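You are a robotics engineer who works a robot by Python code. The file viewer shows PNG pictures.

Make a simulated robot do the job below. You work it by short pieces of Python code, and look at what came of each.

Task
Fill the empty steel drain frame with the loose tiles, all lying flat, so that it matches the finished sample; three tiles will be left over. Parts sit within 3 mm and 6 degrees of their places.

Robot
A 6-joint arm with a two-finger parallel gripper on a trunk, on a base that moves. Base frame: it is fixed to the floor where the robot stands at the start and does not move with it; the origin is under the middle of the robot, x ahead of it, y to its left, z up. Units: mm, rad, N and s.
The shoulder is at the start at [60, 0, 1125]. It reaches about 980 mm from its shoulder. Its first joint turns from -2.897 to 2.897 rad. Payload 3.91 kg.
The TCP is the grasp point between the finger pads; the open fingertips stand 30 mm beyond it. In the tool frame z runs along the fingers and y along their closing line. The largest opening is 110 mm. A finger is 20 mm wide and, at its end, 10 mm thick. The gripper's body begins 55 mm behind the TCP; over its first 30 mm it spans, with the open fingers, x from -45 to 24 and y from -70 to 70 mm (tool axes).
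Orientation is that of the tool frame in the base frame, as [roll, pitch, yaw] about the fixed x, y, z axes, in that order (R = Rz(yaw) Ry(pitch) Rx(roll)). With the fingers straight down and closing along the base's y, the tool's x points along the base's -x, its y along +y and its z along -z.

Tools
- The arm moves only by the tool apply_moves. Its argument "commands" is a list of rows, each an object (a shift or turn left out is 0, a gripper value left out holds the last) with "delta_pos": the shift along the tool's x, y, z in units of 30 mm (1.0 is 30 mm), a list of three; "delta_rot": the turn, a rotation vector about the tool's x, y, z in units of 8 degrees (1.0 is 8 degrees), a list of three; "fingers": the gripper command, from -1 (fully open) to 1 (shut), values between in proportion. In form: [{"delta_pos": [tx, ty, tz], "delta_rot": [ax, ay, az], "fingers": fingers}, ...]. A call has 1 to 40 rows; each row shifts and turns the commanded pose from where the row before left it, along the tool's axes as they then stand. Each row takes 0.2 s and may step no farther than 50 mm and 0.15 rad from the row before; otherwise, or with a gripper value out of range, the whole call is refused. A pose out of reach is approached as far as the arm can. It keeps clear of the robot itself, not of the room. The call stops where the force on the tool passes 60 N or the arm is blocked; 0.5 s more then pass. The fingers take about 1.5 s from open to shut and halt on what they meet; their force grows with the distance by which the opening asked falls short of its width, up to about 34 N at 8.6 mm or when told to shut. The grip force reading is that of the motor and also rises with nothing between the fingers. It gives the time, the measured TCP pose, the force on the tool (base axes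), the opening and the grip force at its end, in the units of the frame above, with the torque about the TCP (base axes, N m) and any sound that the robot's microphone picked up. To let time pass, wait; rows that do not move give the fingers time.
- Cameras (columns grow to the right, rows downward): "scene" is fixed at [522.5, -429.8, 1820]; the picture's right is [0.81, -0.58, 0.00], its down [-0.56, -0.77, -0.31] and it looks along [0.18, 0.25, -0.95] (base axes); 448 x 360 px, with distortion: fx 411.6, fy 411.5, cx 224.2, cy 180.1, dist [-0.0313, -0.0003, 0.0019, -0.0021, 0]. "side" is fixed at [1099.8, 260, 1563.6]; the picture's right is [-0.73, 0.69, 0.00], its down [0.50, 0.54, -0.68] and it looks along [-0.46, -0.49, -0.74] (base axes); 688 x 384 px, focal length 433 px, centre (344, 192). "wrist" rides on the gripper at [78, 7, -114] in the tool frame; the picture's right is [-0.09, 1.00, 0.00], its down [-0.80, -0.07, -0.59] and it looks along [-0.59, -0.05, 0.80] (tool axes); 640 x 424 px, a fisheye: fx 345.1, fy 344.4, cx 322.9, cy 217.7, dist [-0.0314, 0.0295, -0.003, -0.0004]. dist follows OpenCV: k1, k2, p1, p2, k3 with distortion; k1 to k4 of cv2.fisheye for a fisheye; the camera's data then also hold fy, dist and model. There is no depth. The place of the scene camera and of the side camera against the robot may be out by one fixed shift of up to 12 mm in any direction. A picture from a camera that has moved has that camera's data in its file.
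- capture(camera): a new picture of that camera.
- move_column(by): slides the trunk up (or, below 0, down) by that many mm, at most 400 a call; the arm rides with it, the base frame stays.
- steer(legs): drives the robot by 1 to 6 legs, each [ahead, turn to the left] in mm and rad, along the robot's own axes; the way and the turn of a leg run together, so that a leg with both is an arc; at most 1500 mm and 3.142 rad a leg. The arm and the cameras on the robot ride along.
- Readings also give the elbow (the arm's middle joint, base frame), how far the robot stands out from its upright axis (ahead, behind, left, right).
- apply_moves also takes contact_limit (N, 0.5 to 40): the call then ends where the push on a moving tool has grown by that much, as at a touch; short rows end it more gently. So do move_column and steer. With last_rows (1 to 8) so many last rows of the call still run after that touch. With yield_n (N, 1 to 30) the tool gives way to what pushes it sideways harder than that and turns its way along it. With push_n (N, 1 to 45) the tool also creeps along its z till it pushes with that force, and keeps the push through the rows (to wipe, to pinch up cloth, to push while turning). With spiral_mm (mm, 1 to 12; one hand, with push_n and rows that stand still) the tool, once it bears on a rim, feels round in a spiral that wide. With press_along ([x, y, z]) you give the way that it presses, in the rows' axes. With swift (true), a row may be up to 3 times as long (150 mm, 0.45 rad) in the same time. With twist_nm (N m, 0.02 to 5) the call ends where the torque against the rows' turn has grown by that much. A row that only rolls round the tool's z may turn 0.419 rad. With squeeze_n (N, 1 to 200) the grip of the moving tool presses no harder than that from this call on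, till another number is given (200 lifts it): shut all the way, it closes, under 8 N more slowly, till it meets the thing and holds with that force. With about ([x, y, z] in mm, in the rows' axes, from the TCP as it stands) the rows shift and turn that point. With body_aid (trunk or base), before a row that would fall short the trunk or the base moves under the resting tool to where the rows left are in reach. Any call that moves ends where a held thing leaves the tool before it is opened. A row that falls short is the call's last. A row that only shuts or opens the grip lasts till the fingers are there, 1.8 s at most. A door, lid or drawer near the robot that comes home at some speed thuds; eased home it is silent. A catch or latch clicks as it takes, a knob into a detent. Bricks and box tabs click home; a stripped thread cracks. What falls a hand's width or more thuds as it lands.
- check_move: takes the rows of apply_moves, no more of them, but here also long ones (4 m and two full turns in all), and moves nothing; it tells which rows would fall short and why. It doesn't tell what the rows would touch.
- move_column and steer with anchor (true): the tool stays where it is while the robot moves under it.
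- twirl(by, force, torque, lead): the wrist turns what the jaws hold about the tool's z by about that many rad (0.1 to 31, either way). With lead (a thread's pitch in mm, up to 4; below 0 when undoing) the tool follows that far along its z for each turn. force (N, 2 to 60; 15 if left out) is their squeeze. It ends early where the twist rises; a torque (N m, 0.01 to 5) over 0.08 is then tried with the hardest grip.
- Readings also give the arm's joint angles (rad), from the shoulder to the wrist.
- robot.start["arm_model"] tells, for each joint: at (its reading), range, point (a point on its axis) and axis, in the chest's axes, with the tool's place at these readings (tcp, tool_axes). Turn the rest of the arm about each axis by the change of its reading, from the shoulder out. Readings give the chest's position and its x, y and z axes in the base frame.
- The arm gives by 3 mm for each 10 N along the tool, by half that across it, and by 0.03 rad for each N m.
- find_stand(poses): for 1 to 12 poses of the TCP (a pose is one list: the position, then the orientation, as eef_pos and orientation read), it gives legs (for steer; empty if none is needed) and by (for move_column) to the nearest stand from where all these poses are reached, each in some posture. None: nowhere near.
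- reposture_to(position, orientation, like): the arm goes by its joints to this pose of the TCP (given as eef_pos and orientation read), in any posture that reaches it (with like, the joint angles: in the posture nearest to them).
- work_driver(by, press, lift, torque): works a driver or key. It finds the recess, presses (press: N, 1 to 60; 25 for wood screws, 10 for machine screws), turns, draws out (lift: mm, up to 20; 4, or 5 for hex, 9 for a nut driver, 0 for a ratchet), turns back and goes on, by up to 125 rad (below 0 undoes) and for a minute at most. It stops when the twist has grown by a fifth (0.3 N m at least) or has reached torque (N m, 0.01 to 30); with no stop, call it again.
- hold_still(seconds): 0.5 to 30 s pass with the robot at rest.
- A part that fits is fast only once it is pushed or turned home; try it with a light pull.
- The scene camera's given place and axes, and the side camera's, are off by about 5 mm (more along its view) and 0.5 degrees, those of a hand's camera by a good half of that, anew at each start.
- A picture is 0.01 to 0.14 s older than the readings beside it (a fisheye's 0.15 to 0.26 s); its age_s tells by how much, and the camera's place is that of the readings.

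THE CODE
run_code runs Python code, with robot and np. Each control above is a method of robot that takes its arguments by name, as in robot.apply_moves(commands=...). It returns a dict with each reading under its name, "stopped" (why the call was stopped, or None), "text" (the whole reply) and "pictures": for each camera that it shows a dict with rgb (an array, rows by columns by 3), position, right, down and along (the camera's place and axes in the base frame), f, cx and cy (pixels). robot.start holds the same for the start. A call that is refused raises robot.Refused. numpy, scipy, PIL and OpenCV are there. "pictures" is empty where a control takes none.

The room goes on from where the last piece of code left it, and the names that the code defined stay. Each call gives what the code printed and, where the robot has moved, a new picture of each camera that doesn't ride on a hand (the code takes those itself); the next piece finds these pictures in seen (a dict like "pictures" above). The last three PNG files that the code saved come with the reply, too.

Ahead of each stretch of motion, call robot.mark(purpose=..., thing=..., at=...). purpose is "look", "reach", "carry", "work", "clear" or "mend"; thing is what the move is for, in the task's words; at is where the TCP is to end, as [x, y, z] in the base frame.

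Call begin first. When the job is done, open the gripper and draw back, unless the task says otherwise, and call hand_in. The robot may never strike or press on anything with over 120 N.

Request:
begin()

```text
The code runs in /workdir/runs/start0.
t: 0.0
eef_pos: [404.0, -145.1, 1159.8]
orientation: [3.141, 0.0, -3.14]
wrist_force: [-0.6, -0.2, -0.3]
moment: [-0.01, 0.02, -0.02]
finger_gap: 109.8
finger_force: 0.0
joint angles: [0.401, 0.0, 0.0, 2.117, 0.0, 1.025, -0.4]
elbow: [94.4, -14.3, 1524.0]
trunk travel left (down, up): [-550.0, 60.0]
robot x, y, heading: [-1.2, 3.4, -0.001]
stands out: [459.0, 260.0, 263.0, 263.0]
chest position: [0.0, 0.7, 1123.8]
chest axes: [[1.0, 0.0, -0.0001], [0.0, 1.0, 0.0], [0.0001, 0.0, 1.0]]
at 0 s; pictures: scene, side
```

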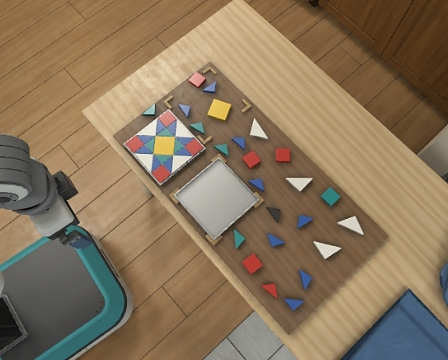

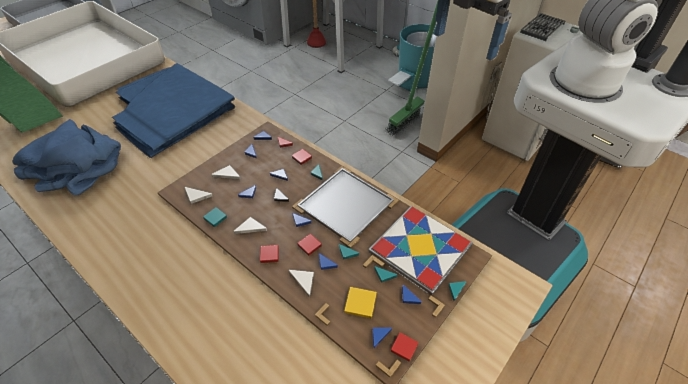

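```python
import numpy as np, cv2, os
from PIL import Image
print(robot.start.keys())
for k,v in robot.start.items():
    if k!='pictures': print(k, v)
for k,p in robot.start['pictures'].items():
    print(k,{a:(b if a!='rgb' else b.shape) for a,b in p.items()})
S=robot.start['pictures']
Image.fromarray(S['scene']['rgb'][40:345,90:400]).resize((1240,1220),Image.BICUBIC).save('a.png')
Image.fromarray(S['side']['rgb'][110:384,150:510]).resize((1440,1096),Image.BICUBIC).save('b.png')
w=robot.capture(camera='wrist')
print(w.keys())
p=w['pictures']['wrist']
print({a:(b if a!='rgb' else b.shape) for a,b in p.items()})
Image.fromarray(p['rgb']).save('c.png')
```

```text
dict_keys(['stopped', 'text', 't', 'eef_pos', 'orientation', 'wrist_force', 'moment', 'finger_gap', 'finger_force', 'joint angles', 'elbow', 'trunk travel left (down, up)', 'robot x, y, heading', 'stands out', 'chest position', 'chest axes', 'pictures', 'arm_model'])
stopped None
text t: 0.0
eef_pos: [404.0, -145.1, 1159.8]
orientation: [3.141, 0.0, -3.14]
wrist_force: [-0.6, -0.2, -0.3]
moment: [-0.01, 0.02, -0.02]
finger_gap: 109.8
finger_force: 0.0
joint angles: [0.401, 0.0, 0.0, 2.117, 0.0, 1.025, -0.4]
elbow: [94.4, -14.3, 1524.0]
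trunk travel left (down, up): [-550.0, 60.0]
robot x, y, heading: [-1.2, 3.4, -0.001]
stands out: [459.0, 260.0, 263.0, 263.0]
chest position: [0.0, 0.7, 1123.8]
chest axes: [[1.0, 0.0, -0.0001], [0.0, 1.0, 0.0], [0.0001, 0.0, 1.0]]
t 0.0
eef_pos [404.0, -145.1, 1159.8]
orientation [3.141, 0.0, -3.14]
wrist_force [-0.6, -0.2, -0.3]
moment [-0.01, 0.02, -0.02]
finger_gap 109.8
finger_force 0.0
joint angles [0.401, 0.0, 0.0, 2.117, 0.0, 1.025, -0.4]
elbow [94.4, -14.3, 1524.0]
trunk travel left (down, up) [-550.0, 60.0]
robot x, y, heading [-1.2, 3.4, -0.001]
stands out [459.0, 260.0, 263.0, 263.0]
chest position [0.0, 0.7, 1123.8]
chest axes [[1.0, 0.0, -0.0001], [0.0, 1.0, 0.0], [0.0001, 0.0, 1.0]]
arm_model {'at': [0.40143, -0.0007, 0.0, 2.11674, -0.00087, 1.02486, -0.4002], 'range': [[-2.86234, 2.86234], [-1.46608, 2.05949], [0.0, 0.0], [0.03491, 2.56563], [-2.86234, 2.86234], [-2.00713, 2.00713], [-3.00197, 3.00197]], 'point': [[60.0, 0.0, -159.8], [59.9, 0.0, 0.2], [59.9, 0.0, 120.2], [94.5, -14.7, 400.2], [205.7, -61.9, 371.1], [403.7, -146.0, 240.6], [403.7, -146.0, 170.6]], 'axis': [[0.0001, 0.0, -1.0], [0.3908, 0.9205, 0.0], [0.0, 0.0, 0.0], [0.3908, 0.9205, 0.0], [0.787, -0.3341, -0.5186], [0.3904, 0.9206, -0.0007], [0.0004, -0.0009, -1.0]], 'slides': [False, False, False, False, False, False, False], 'tcp': [403.8, -146.2, 35.6], 'tool_axes': [[-1.0, 0.0009, -0.0004], [0.0009, 1.0, -0.0009], [0.0004, -0.0009, -1.0]]}
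scene {'position': array([ 522.5, -429.8, 1820. ]), 'right': array([ 0.8116, -0.5842,  0.    ]), 'down': array([-0.5559, -0.7724, -0.3073]), 'along': array([ 0.1795,  0.2494, -0.9516]), 'f': 411.6, 'cx': 224.2, 'cy': 180.1, 'fy': 411.5, 'dist': array([-0.0313, -0.0003,  0.0019, -0.0021,  0.    ]), 'model': 'radial', 'age_s': 0.075, 'rgb': (360, 448, 3)}
wrist {'position': array([ 325.4, -138.2, 1274.6]), 'right': array([ 0.0881,  0.9961, -0.0019]), 'down': array([ 0.8   , -0.0697,  0.5958]), 'along': array([ 0.5934, -0.054 , -0.8031]), 'f': 345.1, 'cx': 322.9, 'cy': 217.7, 'fy': 344.4, 'dist': array([-0.0314,  0.0295, -0.003 , -0.0004]), 'model': 'fisheye', 'age_s': 0.22, 'rgb': (424, 640, 3)}
side {'position': array([1099.8,  260. , 1563.6]), 'right': array([-0.7284,  0.6851,  0.    ]), 'down': array([ 0.5048,  0.5367, -0.6762]), 'along': array([-0.4633, -0.4925, -0.7368]), 'f': 432.6, 'cx': 344.0, 'cy': 192.0, 'age_s': 0.045, 'rgb': (384, 688, 3)}
dict_keys(['stopped', 'text', 'taken', 'pictures'])
{'position': array([ 325.4, -138.2, 1274.6]), 'right': array([ 0.0881,  0.9961, -0.0019]), 'down': array([ 0.8   , -0.0697,  0.5958]), 'along': array([ 0.5934, -0.054 , -0.8031]), 'f': 345.1, 'cx': 322.9, 'cy': 217.7, 'fy': 344.4, 'dist': array([-0.0314,  0.0295, -0.003 , -0.0004]), 'model': 'fisheye', 'age_s': 0.22, 'rgb': (424, 640, 3)}
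at 0 s; pictures: a.png, b.png, c.png
```

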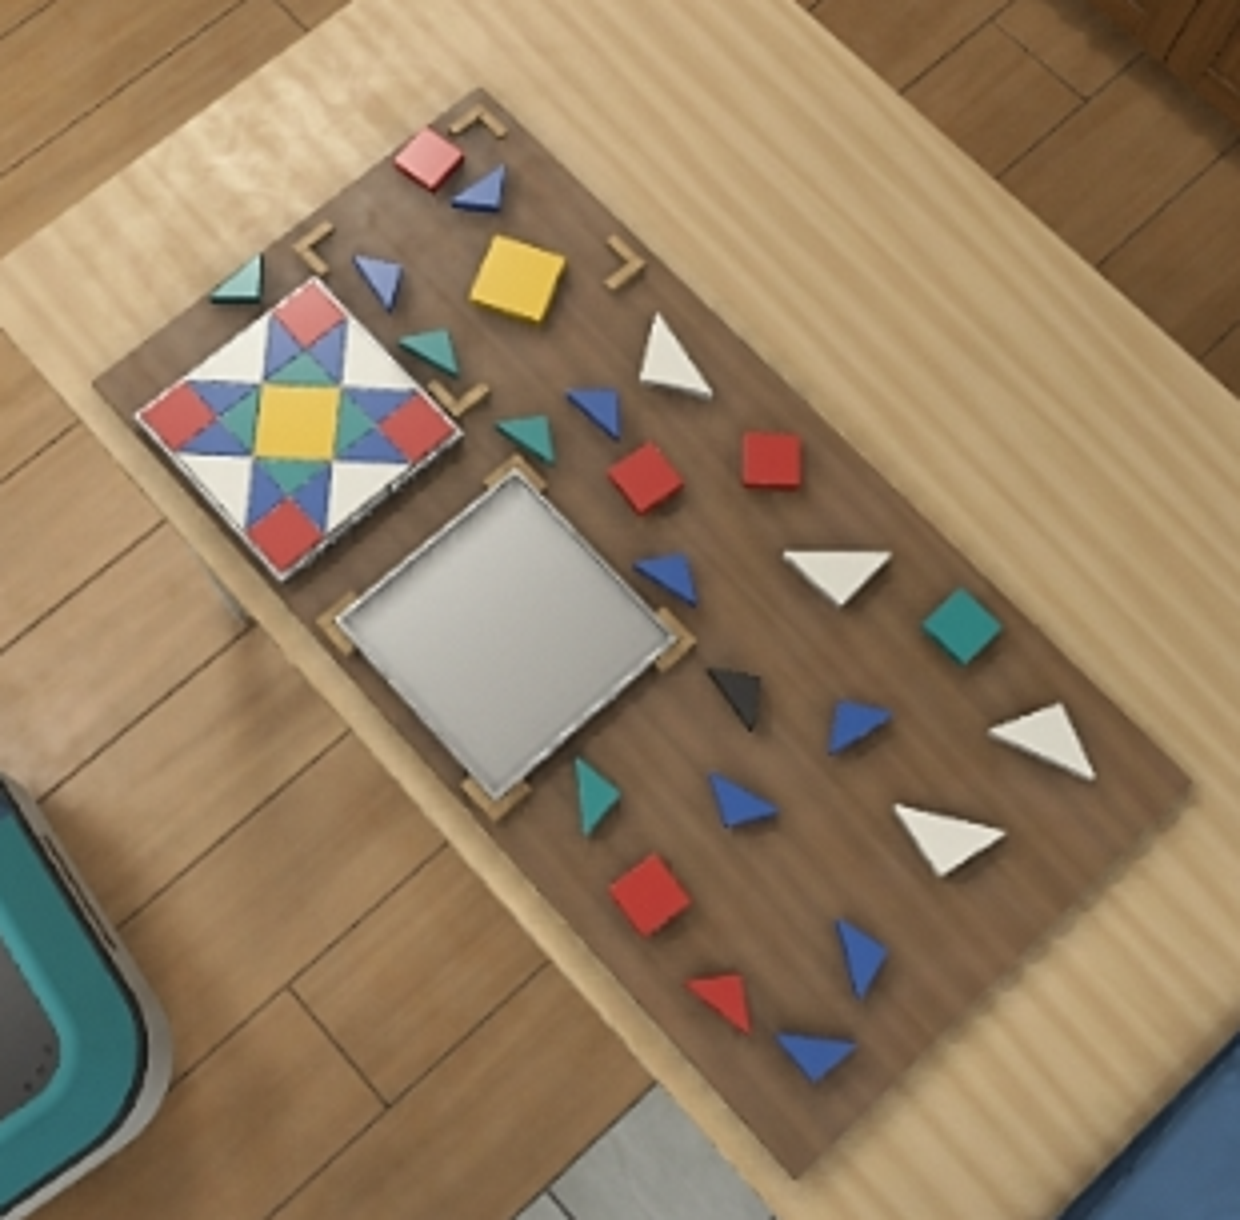

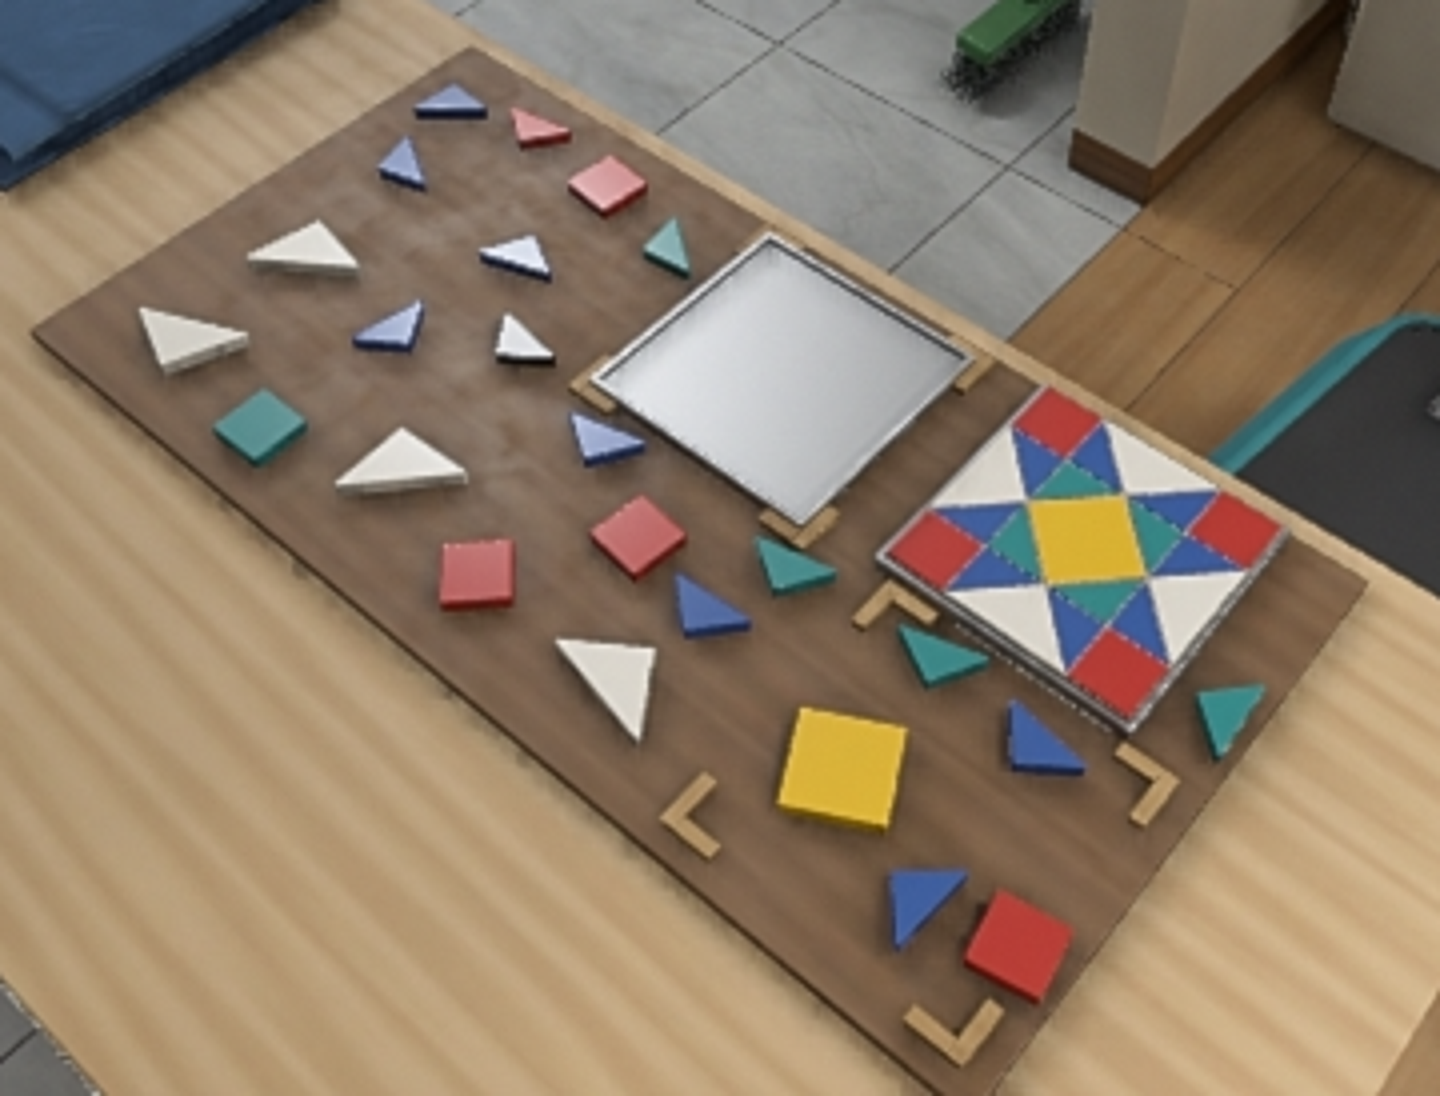

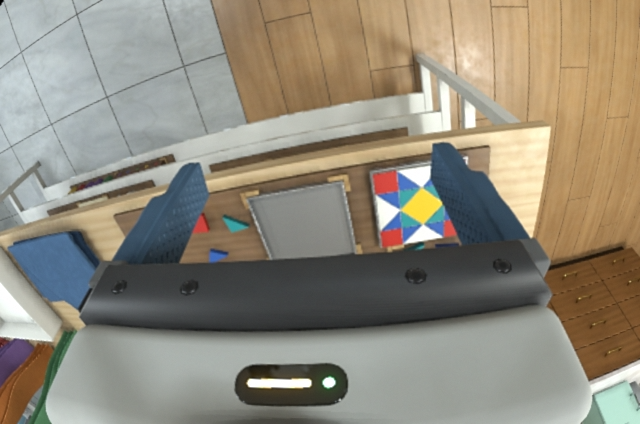

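```python
from scipy.spatial.transform import Rotation as Rot
from scipy.optimize import least_squares
np.set_printoptions(precision=2,suppress=True,linewidth=160)
def camR(c):
    R=np.stack([c['right'],c['down'],c['along']],1).astype(float)
    U,_,Vt=np.linalg.svd(R); return U@Vt
def proj(c,P):
    P=np.atleast_2d(np.asarray(P,float))
    X=(P-c['position'])@camR(c)
    fx=c['f'];fy=c.get('fy',fx);m=c.get('model')
    if m=='fisheye':
        r=np.hypot(X[:,0],X[:,1])+1e-12;th=np.arctan2(r,X[:,2]);k=c['dist']
        td=th*(1+k[0]*th**2+k[1]*th**4+k[2]*th**6+k[3]*th**8)
        x=X[:,0]/r*td;y=X[:,1]/r*td
    else:
        x=X[:,0]/X[:,2];y=X[:,1]/X[:,2]
        if m=='radial':
            k1,k2,p1,p2,k3=c['dist'];r2=x*x+y*y;g=1+k1*r2+k2*r2**2+k3*r2**3
            x,y=x*g+2*p1*x*y+p2*(r2+2*x*x),y*g+p1*(r2+2*y*y)+2*p2*x*y
    return np.stack([fx*x+c['cx'],fy*y+c['cy']],1)
def ray(c,uv):
    uv=np.atleast_2d(np.asarray(uv,float))
    fx=c['f'];fy=c.get('fy',fx);m=c.get('model')
    x=(uv[:,0]-c['cx'])/fx;y=(uv[:,1]-c['cy'])/fy
    if m=='fisheye':
        td=np.hypot(x,y)+1e-12;th=td.copy();k=c['dist']
        for i in range(20): th=td/(1+k[0]*th**2+k[1]*th**4+k[2]*th**6+k[3]*th**8)
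        d=np.stack([x/td*np.sin(th),y/td*np.sin(th),np.cos(th)],1)
    else:
        if m=='radial':
            q=cv2.undistortPoints(np.stack([x,y],1)[:,None,:],np.eye(3),np.array(c['dist']))[:,0];x,y=q[:,0],q[:,1]
        d=np.stack([x,y,np.ones_like(x)],1);d/=np.linalg.norm(d,axis=1)[:,None]
    return d@camR(c).T
def onz(c,uv,z):
    d=ray(c,uv);return c['position']+d*((z-c['position'][2])/d[:,2])[:,None]
def tri(obs):
    A=np.zeros((3,3));b=np.zeros(3)
    for c,uv in obs:
        d=ray(c,uv)[0];M=np.eye(3)-np.outer(d,d);A+=M;b+=M@c['position']
    P=np.linalg.solve(A,b)
    return P,[np.round(proj(c,P)[0]-uv,1) for c,uv in obs]
sa=lambda x,y:np.array([(x+.5)/4-.5+90,(y+.5)/4-.5+40])
sb=lambda x,y:np.array([(x+.5)/4-.5+150,(y+.5)/4-.5+110])
prs={'fr1':((514,470),(801,524)),'fr2':((676,638),(591,378)),'fr3':((496,799),(771,234)),'fr4':((335,626),(975,358)),
's1':((314,277),(1131,728)),'s2':((463,434),(877,555)),'s3':((281,581),(1045,385)),'s4':((135,415),(1289,529)),
'mat2':((1194,782),(33,331)),'mat3':((795,1178),(470,46)),'mat4':((92,383),(1369,581)),
'y1':((497,235),(888,826)),'y2':((566,256),(778,806)),'y3':((541,321),(801,708)),'y4':((470,299),(908,728))}
for k,(a,b) in prs.items():
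    print(k,*tri([(S['scene'],sa(*a)),(S['side'],sb(*b))]))
def ortho(c,x0,x1,y0,y1,z,s=2,img=None,interp=cv2.INTER_CUBIC):
    # picture: up = +x, left = +y
    xs=np.arange(x1,x0,-1/s);ys=np.arange(y1,y0,-1/s)
    Y,X=np.meshgrid(ys,xs)
    uv=proj(c,np.stack([X.ravel(),Y.ravel(),np.full(X.size,z)],1)).astype(np.float32)
    return cv2.remap(c['rgb'] if img is None else img,uv[:,0].reshape(X.shape),uv[:,1].reshape(X.shape),interp)
```

```text
fr1 [ 730.32 -114.96  842.73] [array([0.1, 0. ]), array([ 0.1, -0. ])]
fr2 [ 746.88 -263.83  844.95] [array([0.3, 0. ]), array([ 0.3, -0. ])]
fr3 [ 598.86 -279.36  845.28] [array([-0.3, -0. ]), array([-0.3,  0. ])]
fr4 [ 580.39 -132.71  840.4 ] [array([-0.4, -0.1]), array([-0.5,  0.1])]
s1 [701.13  74.47 843.87] [array([-0.5, -0.1]), array([-0.8,  0.1])]
s2 [717.08 -75.19 843.47] [array([-0.4, -0.1]), array([-0.5,  0. ])]
s3 [569.44 -90.58 844.33] [array([-0.2, -0. ]), array([-0.2,  0. ])]
s4 [553.73  58.21 845.18] [array([-0.4, -0.1]), array([-0.6,  0.1])]
mat2 [ 951.22 -518.48  833.33] [array([ 0.4, -0. ]), array([0.4, 0.1])]
mat3 [ 614.73 -553.24  837.02] [array([1.1, 0. ]), array([0.9, 0. ])]
mat4 [542.58 101.05 832.96] [array([-0.7, -0.2]), array([-1. ,  0.2])]
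y1 [817.89  30.35 841.55] [array([-0.6, -0.1]), array([-0.9,  0.1])]
y2 [846.58  -9.96 841.69] [array([-0.3, -0. ]), array([-0.4,  0. ])]
y3 [804.74 -39.02 842.07] [array([-0.4, -0. ]), array([-0.5,  0. ])]
y4 [775.86   2.17 841.32] [array([-0.7, -0.1]), array([-0.9,  0.1])]
at 0 s; pictures: none, as the robot has not moved
```

```python
def grid(im,x0,x1,y0,y1,s,step=50):
    im=im.copy()
    for x in np.arange(np.ceil(x0/step)*step,x1,step):
        r=int(round((x1-x)*s));cv2.line(im,(0,r),(12,r),(255,255,0),1);cv2.putText(im,str(int(x)),(14,r+4),0,0.4,(255,255,0),1)
    for y in np.arange(np.ceil(y0/step)*step,y1,step):
        r=int(round((y1-y)*s));cv2.line(im,(r,0),(r,12),(255,255,0),1);cv2.putText(im,str(int(y)),(r-14,24),0,0.4,(255,255,0),1)
    return im
B=(520,970,-580,160)
for n,f in (('scene','a.png'),('side','b.png')):
    Image.fromarray(grid(ortho(S[n],*B,842),*B,2)).save(f)
Image.fromarray(p['rgb'][120:300,140:560]).resize((1680,720),Image.BICUBIC).save('c.png')
```

```text
at 0 s; pictures: a.png, b.png, c.png
```

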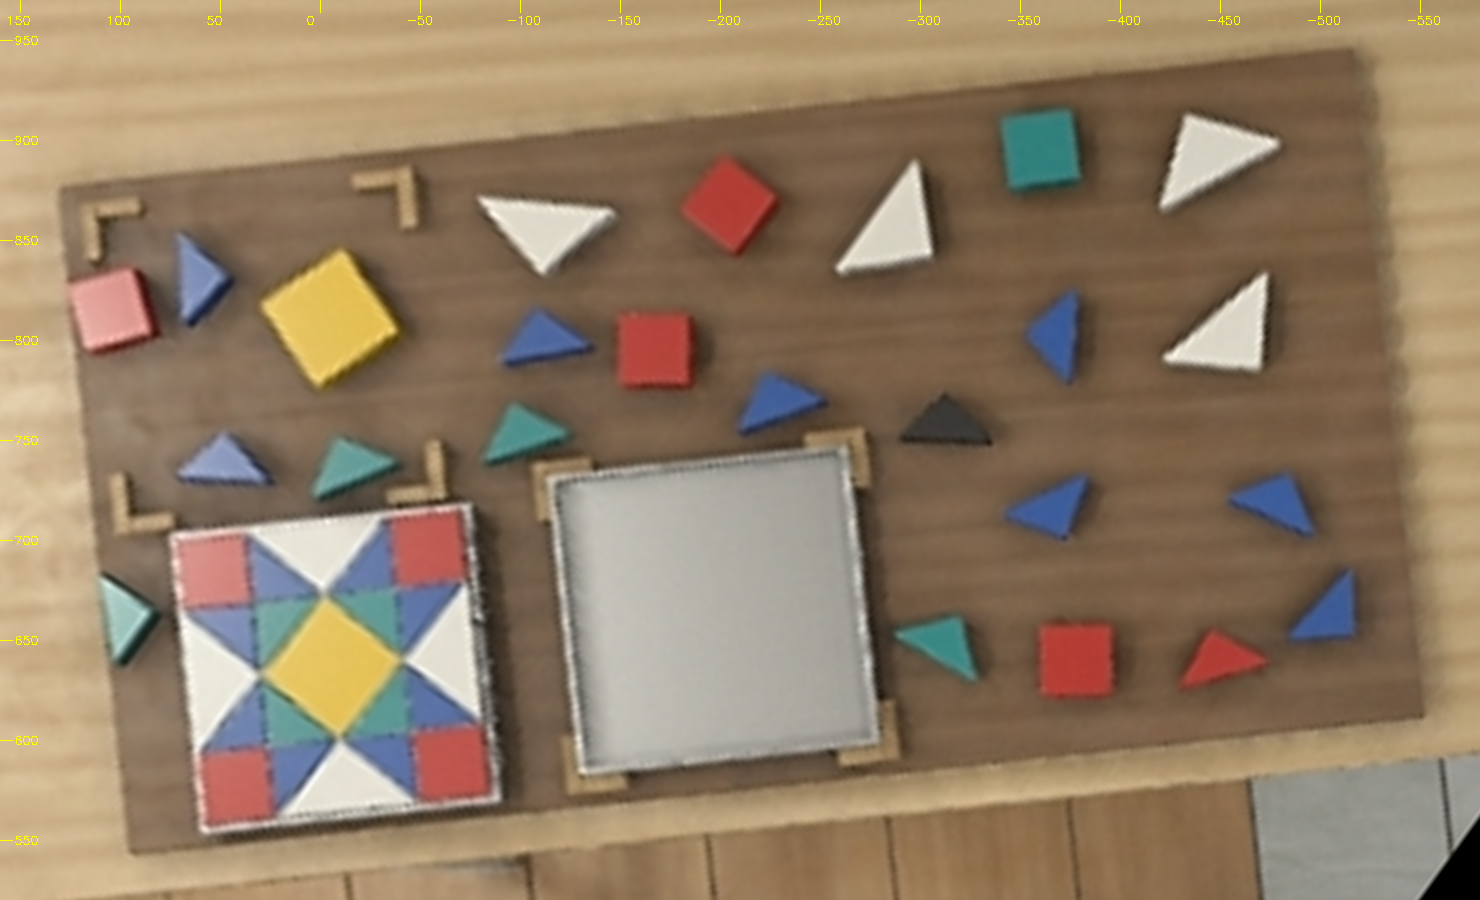

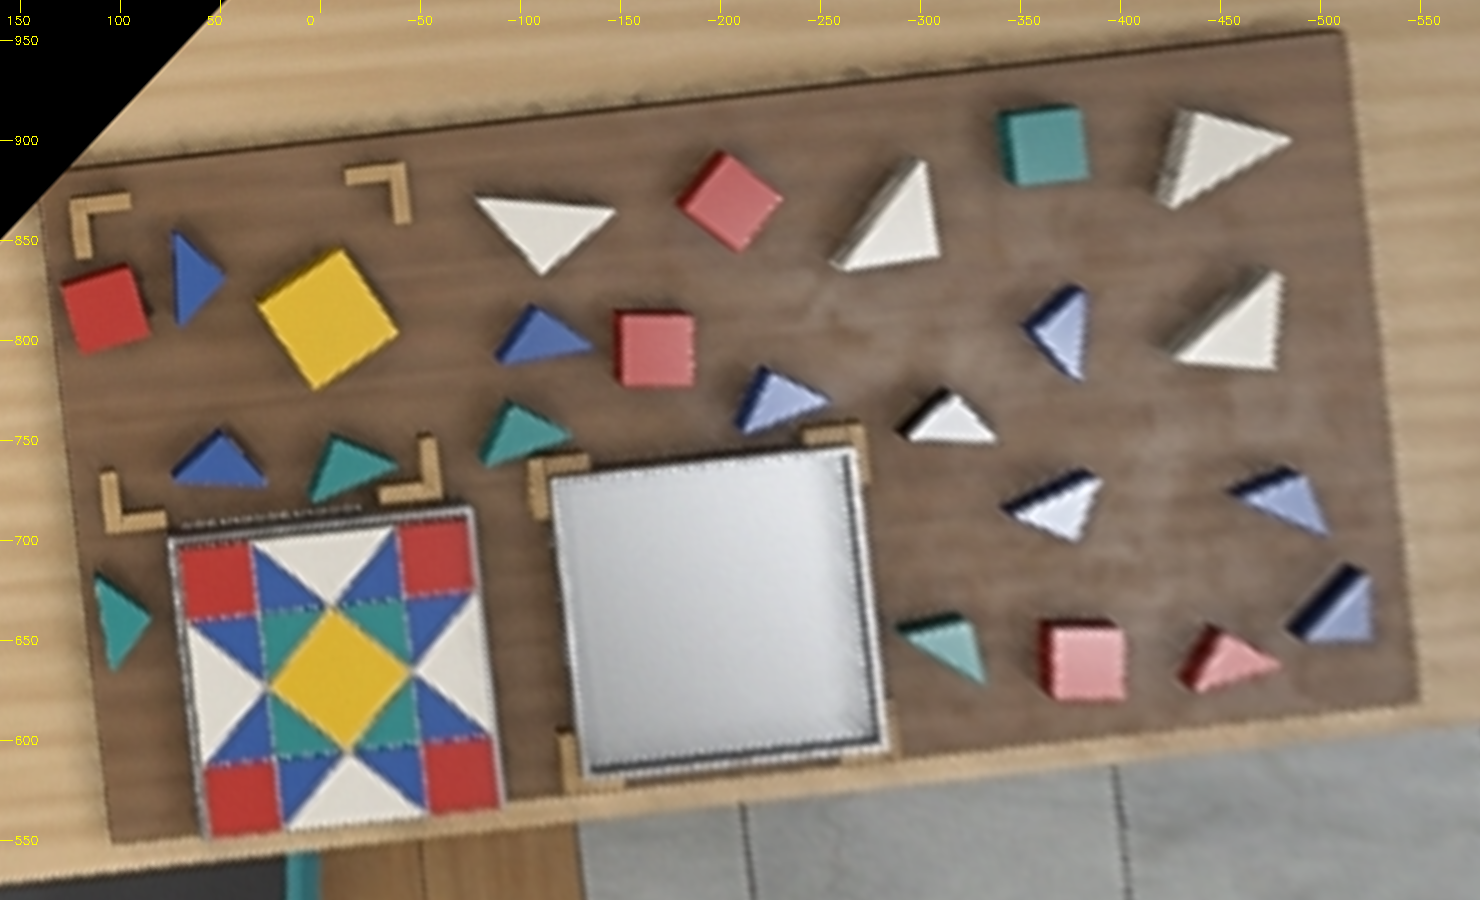

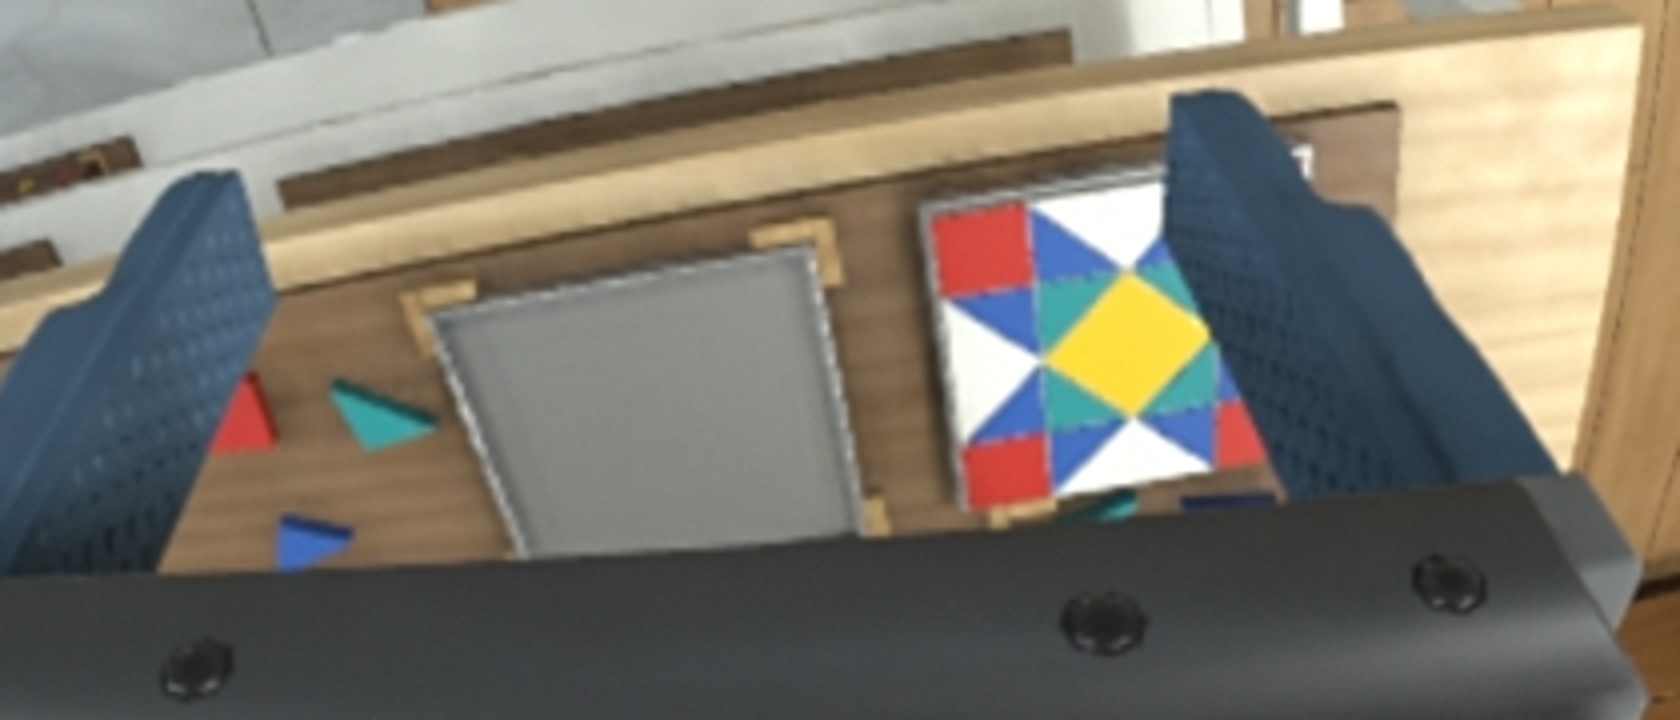

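```python
W0=p
print('leg foot',onz(W0,[(418,55),(428,54),(40,163)],0))
print('table corner',onz(W0,[(550,125),(300,170),(100,215)],830))
print('pillar',onz(S['side'],[(418,152),(437,160),(490,120)],0))
for z in (100,200,300): print('base',z,onz(S['scene'],[(130,300),(120,275),(90,238),(75,228),(118,325),(0,265)],z).tolist())
Image.fromarray(W0['rgb']).resize((1280,848),Image.BICUBIC).save('a.png')
def ori(yaw): return [np.pi,0,np.pi+yaw]
poses=[[895,-445,870]+ori(0),[895,-445,950]+ori(0),[815,105,870]+ori(0),[660,100,870]+ori(0),[665,-505,870]+ori(0),[600,-150,870]+ori(0),[600,-260,870]+ori(0)]
print(robot.find_stand(poses=poses)['text'])
```

```text
leg foot [[  548.83   193.23     0.  ]
 [  544.56   232.35     0.  ]
 [  772.98 -1697.18     0.  ]]
table corner [[ 503.15  205.1   830.  ]
 [ 564.06 -193.86  830.  ]
 [ 611.17 -585.8   830.  ]]
pillar [[-371.74 -725.44   -0.  ]
 [-396.54 -616.39    0.  ]
 [-886.86 -618.21    0.  ]]
base 100 [[243.97359623774236, -169.00686920670063, 100.0], [262.7539478161768, -61.17752298786826, 100.0], [239.50085062044678, 143.137206780363, 100.0], [209.06522806019302, 217.52068841959323, 100.0], [154.88091322532364, -222.48914854293253, 100.0], [-122.33342021771057, 264.03776164475704, 100.0]]
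base 200 [[260.16699180531543, -184.16926053189243, 200.0], [277.855462478027, -82.60906234903871, 200.0], [255.95428953786268, 109.82690406057435, 200.0], [227.28817991715857, 179.88576467426805, 200.0], [176.25411594478152, -234.5421050229946, 200.0], [-84.84310508877388, 223.69835689796884, 200.0]]
base 300 [[276.36038737288857, -199.33165185708427, 300.0], [292.95697713987715, -104.04060171020916, 300.0], [272.4077284552786, 76.51660134078588, 300.0], [245.51113177412407, 142.25084092894286, 300.0], [197.62731866423945, -246.59506150305666, 300.0], [-47.352789959837196, 183.35895215118063, 300.0]]
legs: [[0.0, -0.785], [318.2, 0.0], [0.0, 0.785]]
by: 0.0
at 0 s; pictures: scene, side, a.png
```

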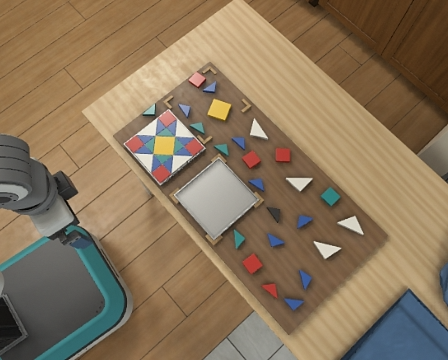

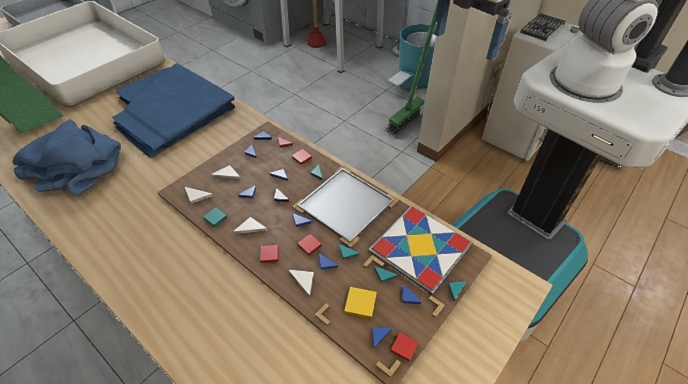

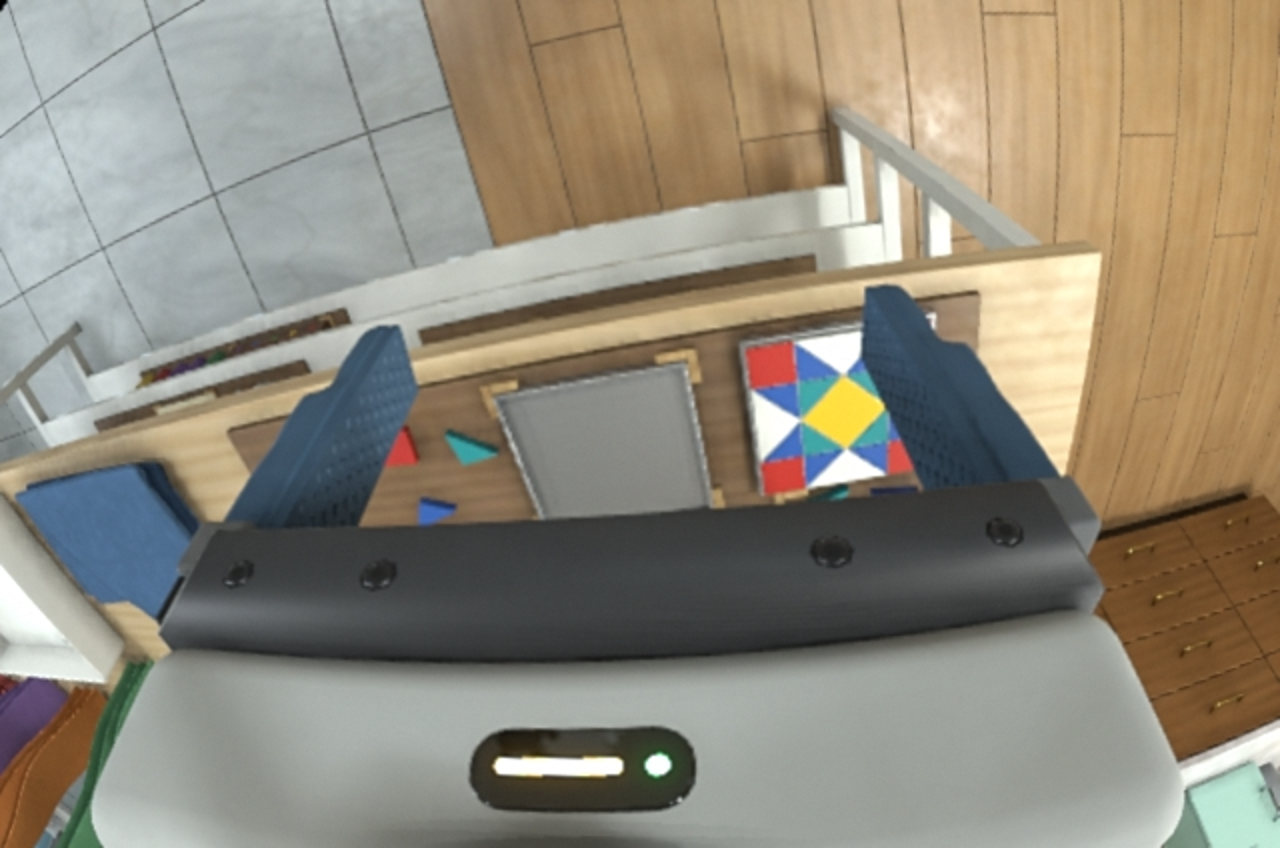

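```python
LOG=[]   # wrist pictures with readings
def snap(tag,r):
    c=robot.capture(camera='wrist')['pictures']['wrist']
    c=dict(c);c['tag']=tag;c['eef']=np.array(r['eef_pos'],float);c['ori']=np.array(r['orientation'],float);c['gap']=r['finger_gap'];c['q']=np.array(r['joint angles'])
    LOG.append(c);return c
W0=dict(W0);W0.update(tag='start',eef=np.array(robot.start['eef_pos']),ori=np.array(robot.start['orientation']),gap=109.8,q=np.array(robot.start['joint angles']));LOG.append(W0)
robot.mark(purpose='reach',thing='loose tiles',at=[598,-270,1160])
r=robot.steer(legs=[[122,-1.15],[122,1.15]])
print(r['text'])
c=snap('stand',r)
Image.fromarray(c['rgb']).resize((1280,848),Image.BICUBIC).save('a.png')
print({k:v for k,v in c.items() if k!='rgb'})
```

```text
t: 6.8
eef_pos: [595.6, -286.0, 1159.6]
orientation: [-3.14, 0.001, 3.125]
wrist_force: [-0.8, -0.3, -0.1]
moment: [-0.03, 0.03, 0.0]
finger_gap: 109.8
finger_force: 0.1
joint angles: [0.403, -0.002, 0.0, 2.117, 0.0, 1.025, -0.401]
elbow: [286.0, -148.9, 1523.4]
trunk travel left (down, up): [-550.0, 60.0]
robot x, y, heading: [194.7, -132.6, -0.019]
stands out: [458.0, 260.0, 263.0, 263.0]
chest position: [193.2, -132.9, 1124.2]
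chest axes: [[0.9999, -0.0147, -0.0001], [0.0147, 0.9999, -0.0003], [0.0001, 0.0003, 1.0]]
{'position': array([ 516.6, -277.1, 1273.4]), 'right': array([ 0.1 ,  0.99, -0.  ]), 'down': array([ 0.8 , -0.08,  0.6 ]), 'along': array([ 0.59, -0.06, -0.8 ]), 'f': 345.1, 'cx': 322.9, 'cy': 217.7, 'fy': 344.4, 'dist': array([-0.03,  0.03, -0.  , -0.  ]), 'model': 'fisheye', 'age_s': 0.219, 'tag': 'stand', 'eef': array([ 595.6, -286. , 1159.6]), 'ori': array([-3.14,  0.  ,  3.12]), 'gap': 109.8, 'q': array([ 0.4 , -0.  ,  0.  ,  2.12,  0.  ,  1.02, -0.4 ])}
at 7 s; pictures: scene, side, a.png
```

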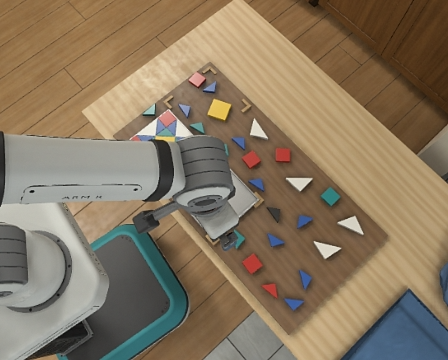

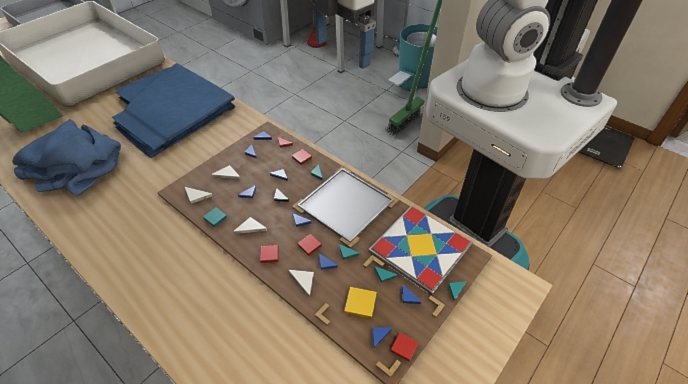

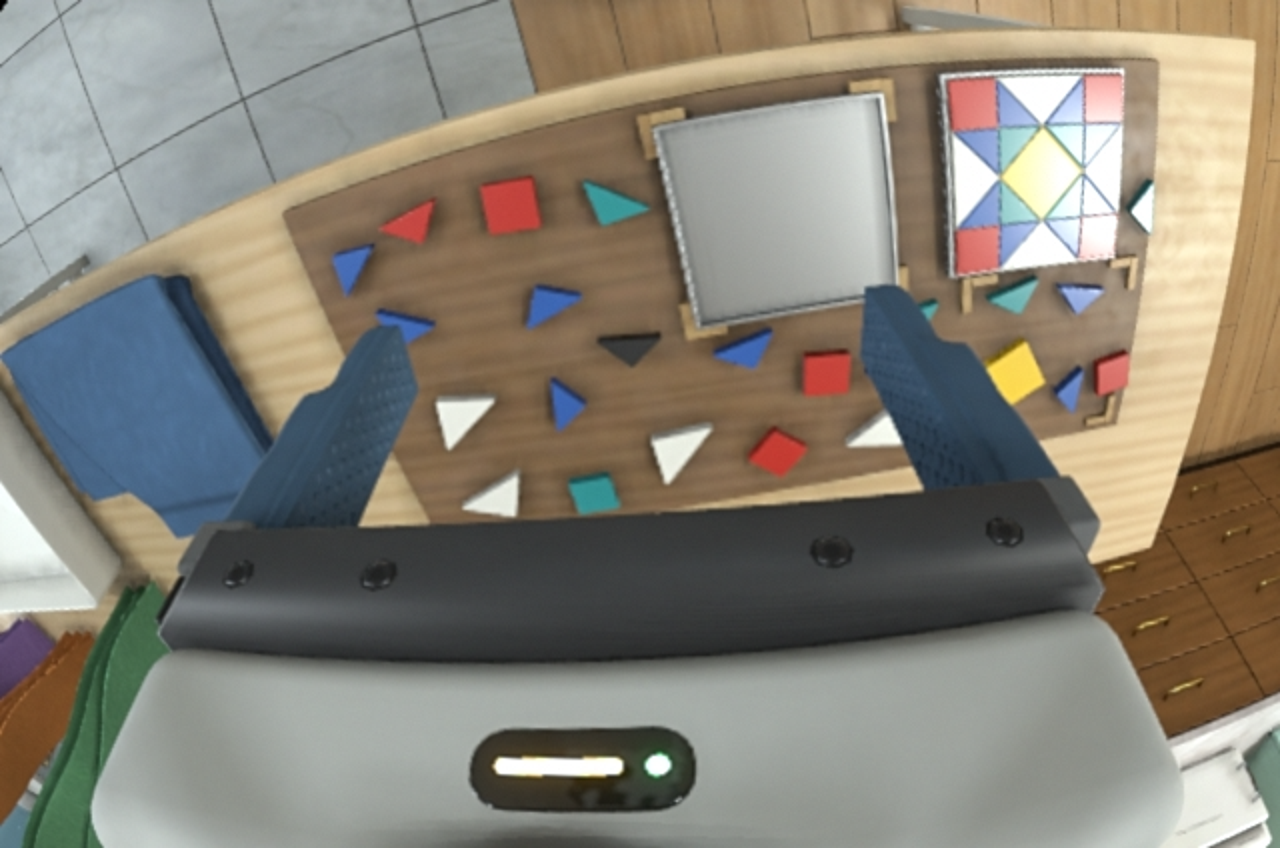

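```python
np.set_printoptions(precision=4,suppress=True,linewidth=160)
def Rof(o): return Rot.from_euler('xyz',o).as_matrix()
for c in LOG:
    R=Rof(c['ori'])
    print(R.T@(c['position']-c['eef']));print((R.T@camR(c)).T)
c=LOG[-1]
Image.fromarray(grid(ortho(c,*B,842),*B,2)).save('a.png')
im=np.hstack([c['rgb'][150:270,110:230],c['rgb'][130:250,420:540]])
Image.fromarray(im).resize((1680,840),Image.BICUBIC).save('b.png')
R=Rof(c['ori'])
for P in [(10,55,30),(-10,55,30),(10,65,30),(10,-55,30),(-10,-55,30),(10,-65,30),(0,0,30),(0,0,0)]:
    print(P,proj(c,c['eef']+R@np.array(P)))
```

```text
[  78.5889    7.0932 -114.7958]
[[-0.0897  0.996   0.0025]
 [-0.8    -0.0706 -0.5959]
 [-0.5933 -0.0554  0.8031]]
[  79.023     7.4066 -113.891 ]
[[-0.0868  0.9962 -0.0006]
 [-0.8009 -0.0701 -0.5947]
 [-0.5925 -0.0511  0.804 ]]
(10, 55, 30) [[435.7445 146.6851]]
(-10, 55, 30) [[432.6855 182.6679]]
(10, 65, 30) [[455.1613 146.1078]]
(10, -55, 30) [[207.386  164.6201]]
(-10, -55, 30) [[217.1233 198.5546]]
(10, -65, 30) [[189.2431 166.9331]]
(0, 0, 30) [[321.6164 171.9953]]
(0, 0, 0) [[321.4288 207.9838]]
at 7 s; pictures: a.png, b.png
```

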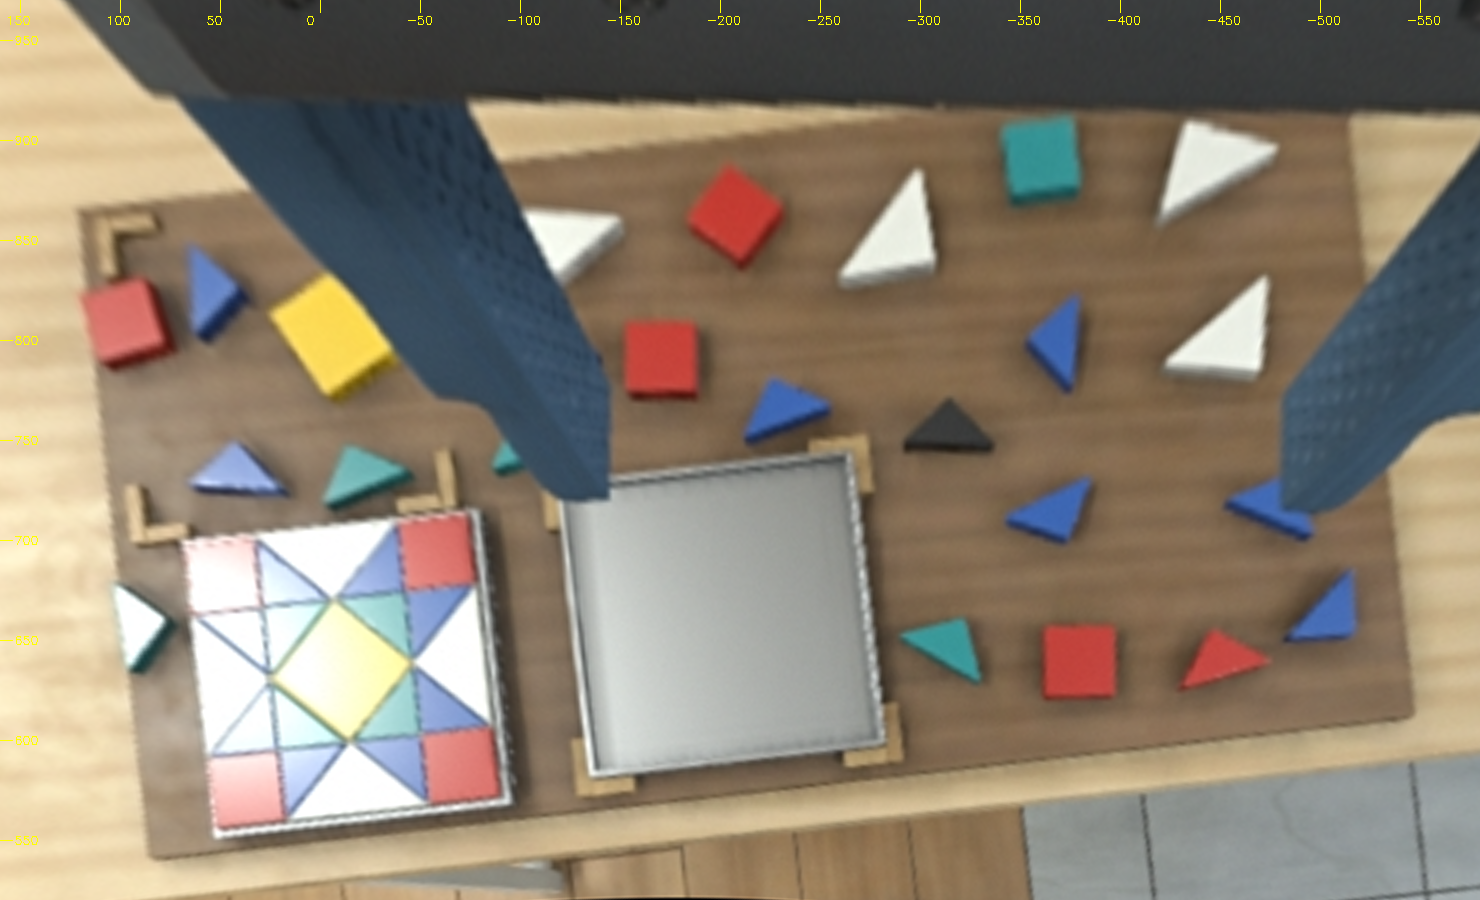

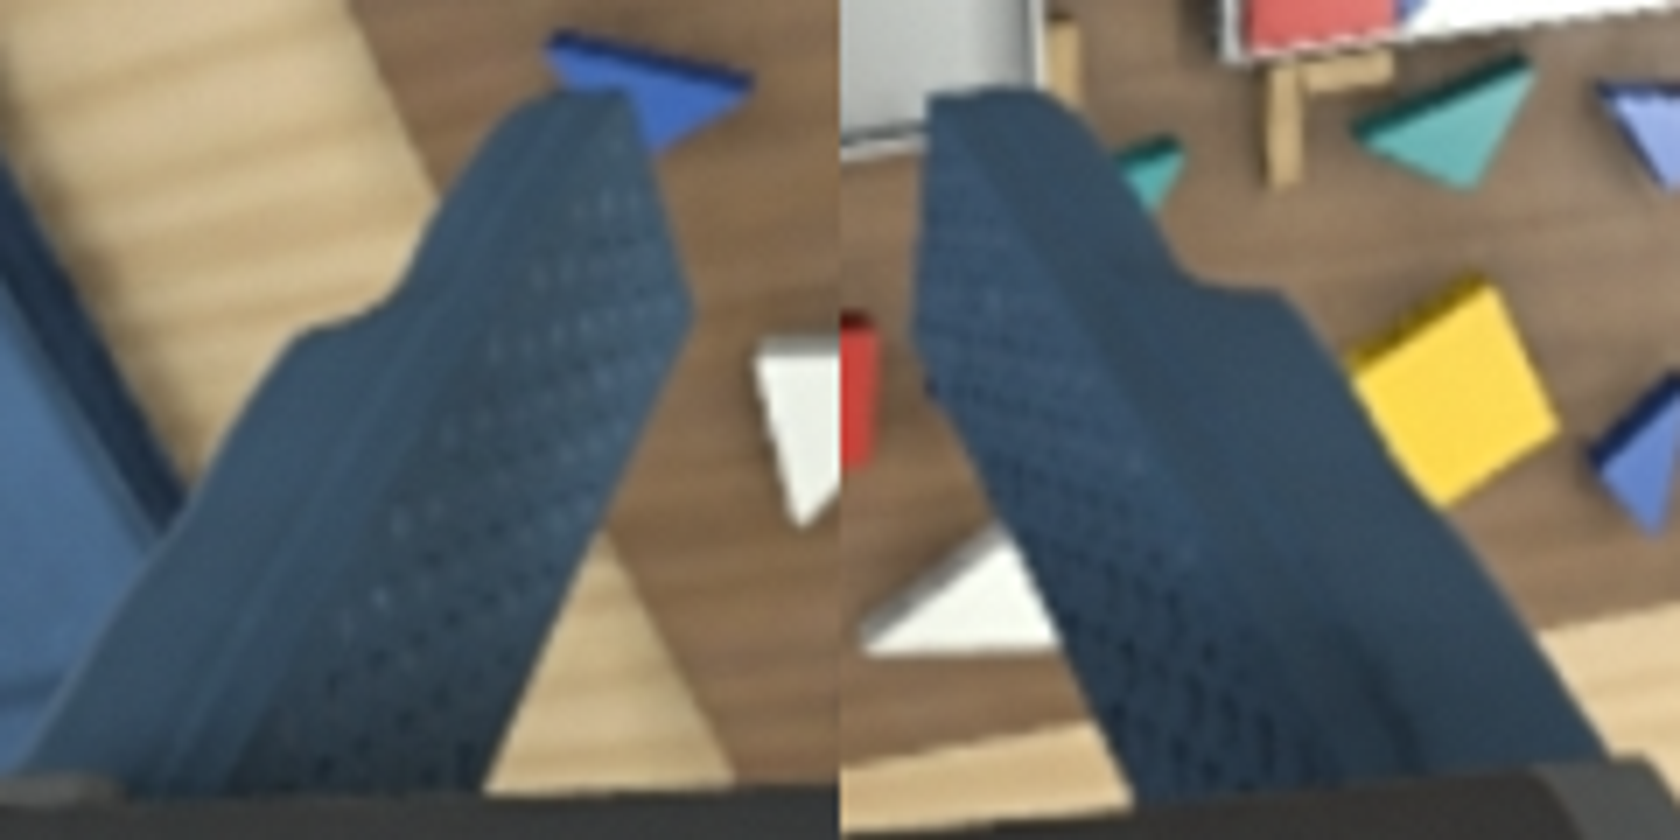

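```python
def Rpsi(psi): return Rot.from_euler('z',psi).as_matrix()@np.diag([-1.,1,-1])
def psi_of(R): return np.arctan2(-R[0,1],R[1,1])
def wrap(a): return (a+np.pi)%(2*np.pi)-np.pi
def fcmd(g): return float(np.clip(1-2*g/110,-1,1))
class St: pass
st=St(); st.p=np.array([595.8,-285.3,1159.6]); st.R=Rot.from_euler('z',-0.0147).as_matrix()@Rof([3.1412,0,-3.1406]); st.g=110; st.r=r
HIST=[]
def mkrows(poses):
    rows=[];p=st.p.copy();R=st.R.copy()
    for (q,Rq,g) in poses:
        row={'delta_pos':(R.T@(q-p)/30).tolist(),'delta_rot':(Rot.from_matrix(R.T@Rq).as_rotvec()/np.radians(8)).tolist()}
        if g is not None: row['fingers']=fcmd(g)
        rows.append(row);p=np.array(q,float);R=Rq
    return rows
def run(poses,**kw):
    rows=mkrows(poses)
    r=robot.apply_moves(commands=rows,**kw)
    st.p=np.array(poses[-1][0],float);st.R=poses[-1][1];st.r=r
    for q in poses:
        if q[2] is not None: st.g=q[2]
    e=np.array(r['eef_pos'])-st.p;er=Rot.from_matrix(Rof(r['orientation'])@st.R.T).as_rotvec()
    HIST.append((st.p.copy(),st.R.copy(),r))
    print('t',r['t'],'cmd',st.p.round(1),'psi %.1f'%np.degrees(psi_of(st.R)),'err',e.round(1),(er*1000).round(0),'F',r['wrist_force'],'gap',r['finger_gap'],r['finger_force'],'stop',r['stopped'])
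    if r['stopped'] or 'sound' in r['text'] or 'short' in r['text']: print(r['text'])
    return r
def sm(t): return t*t*(3-2*t)
def line(p1,psi1,g=None,n=None,step=32,rstep=0.14,R1=None):
    p1=np.array(p1,float);R1=Rpsi(psi1) if R1 is None else R1
    rv=Rot.from_matrix(R1@st.R.T).as_rotvec()
    if n is None: n=int(max(2,np.ceil(1.5*np.linalg.norm(p1-st.p)/step),np.ceil(1.5*np.linalg.norm(rv)/rstep)))
    return [(st.p+(p1-st.p)*sm((i+1)/n),Rot.from_rotvec(rv*sm((i+1)/n)).as_matrix()@st.R,g) for i in range(n)]
robot.mark(purpose='reach',thing='red square tile',at=[640,-379,868])
r=run(line([640,-379,965],0.0,g=52,step=40))
c=snap('R4_hi',r)
Image.fromarray(c['rgb']).resize((1280,848),Image.BICUBIC).save('a.png')
print(r['text'])
```

```text
t 9.0 cmd [ 640. -379.  965.] psi 0.0 err [ 1.5 -0.7 -0.8] [ 3. -0. -5.] F [-0.9, 0.5, -0.8] gap 52.1 0.0 stop None
t: 9.0
eef_pos: [641.5, -379.7, 964.2]
orientation: [3.139, 0.0, 3.137]
wrist_force: [-0.9, 0.5, -0.8]
moment: [0.01, 0.0, 0.01]
finger_gap: 52.1
finger_force: 0.0
joint angles: [0.553, 0.496, 0.0, 2.066, 0.003, 0.581, -0.564]
elbow: [443.4, -253.2, 1458.8]
joints allow a turn about the tool's z of: [3.491, -2.443]
trunk travel left (down, up): [-550.0, 60.0]
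robot x, y, heading: [194.7, -132.6, -0.019]
stands out: [509.0, 260.0, 263.0, 297.0]
chest position: [193.2, -133.2, 1124.3]
chest axes: [[0.9999, -0.0146, -0.0001], [0.0146, 0.9999, 0.0], [0.0001, 0.0, 1.0]]
at 9 s; pictures: scene, side, a.png
```

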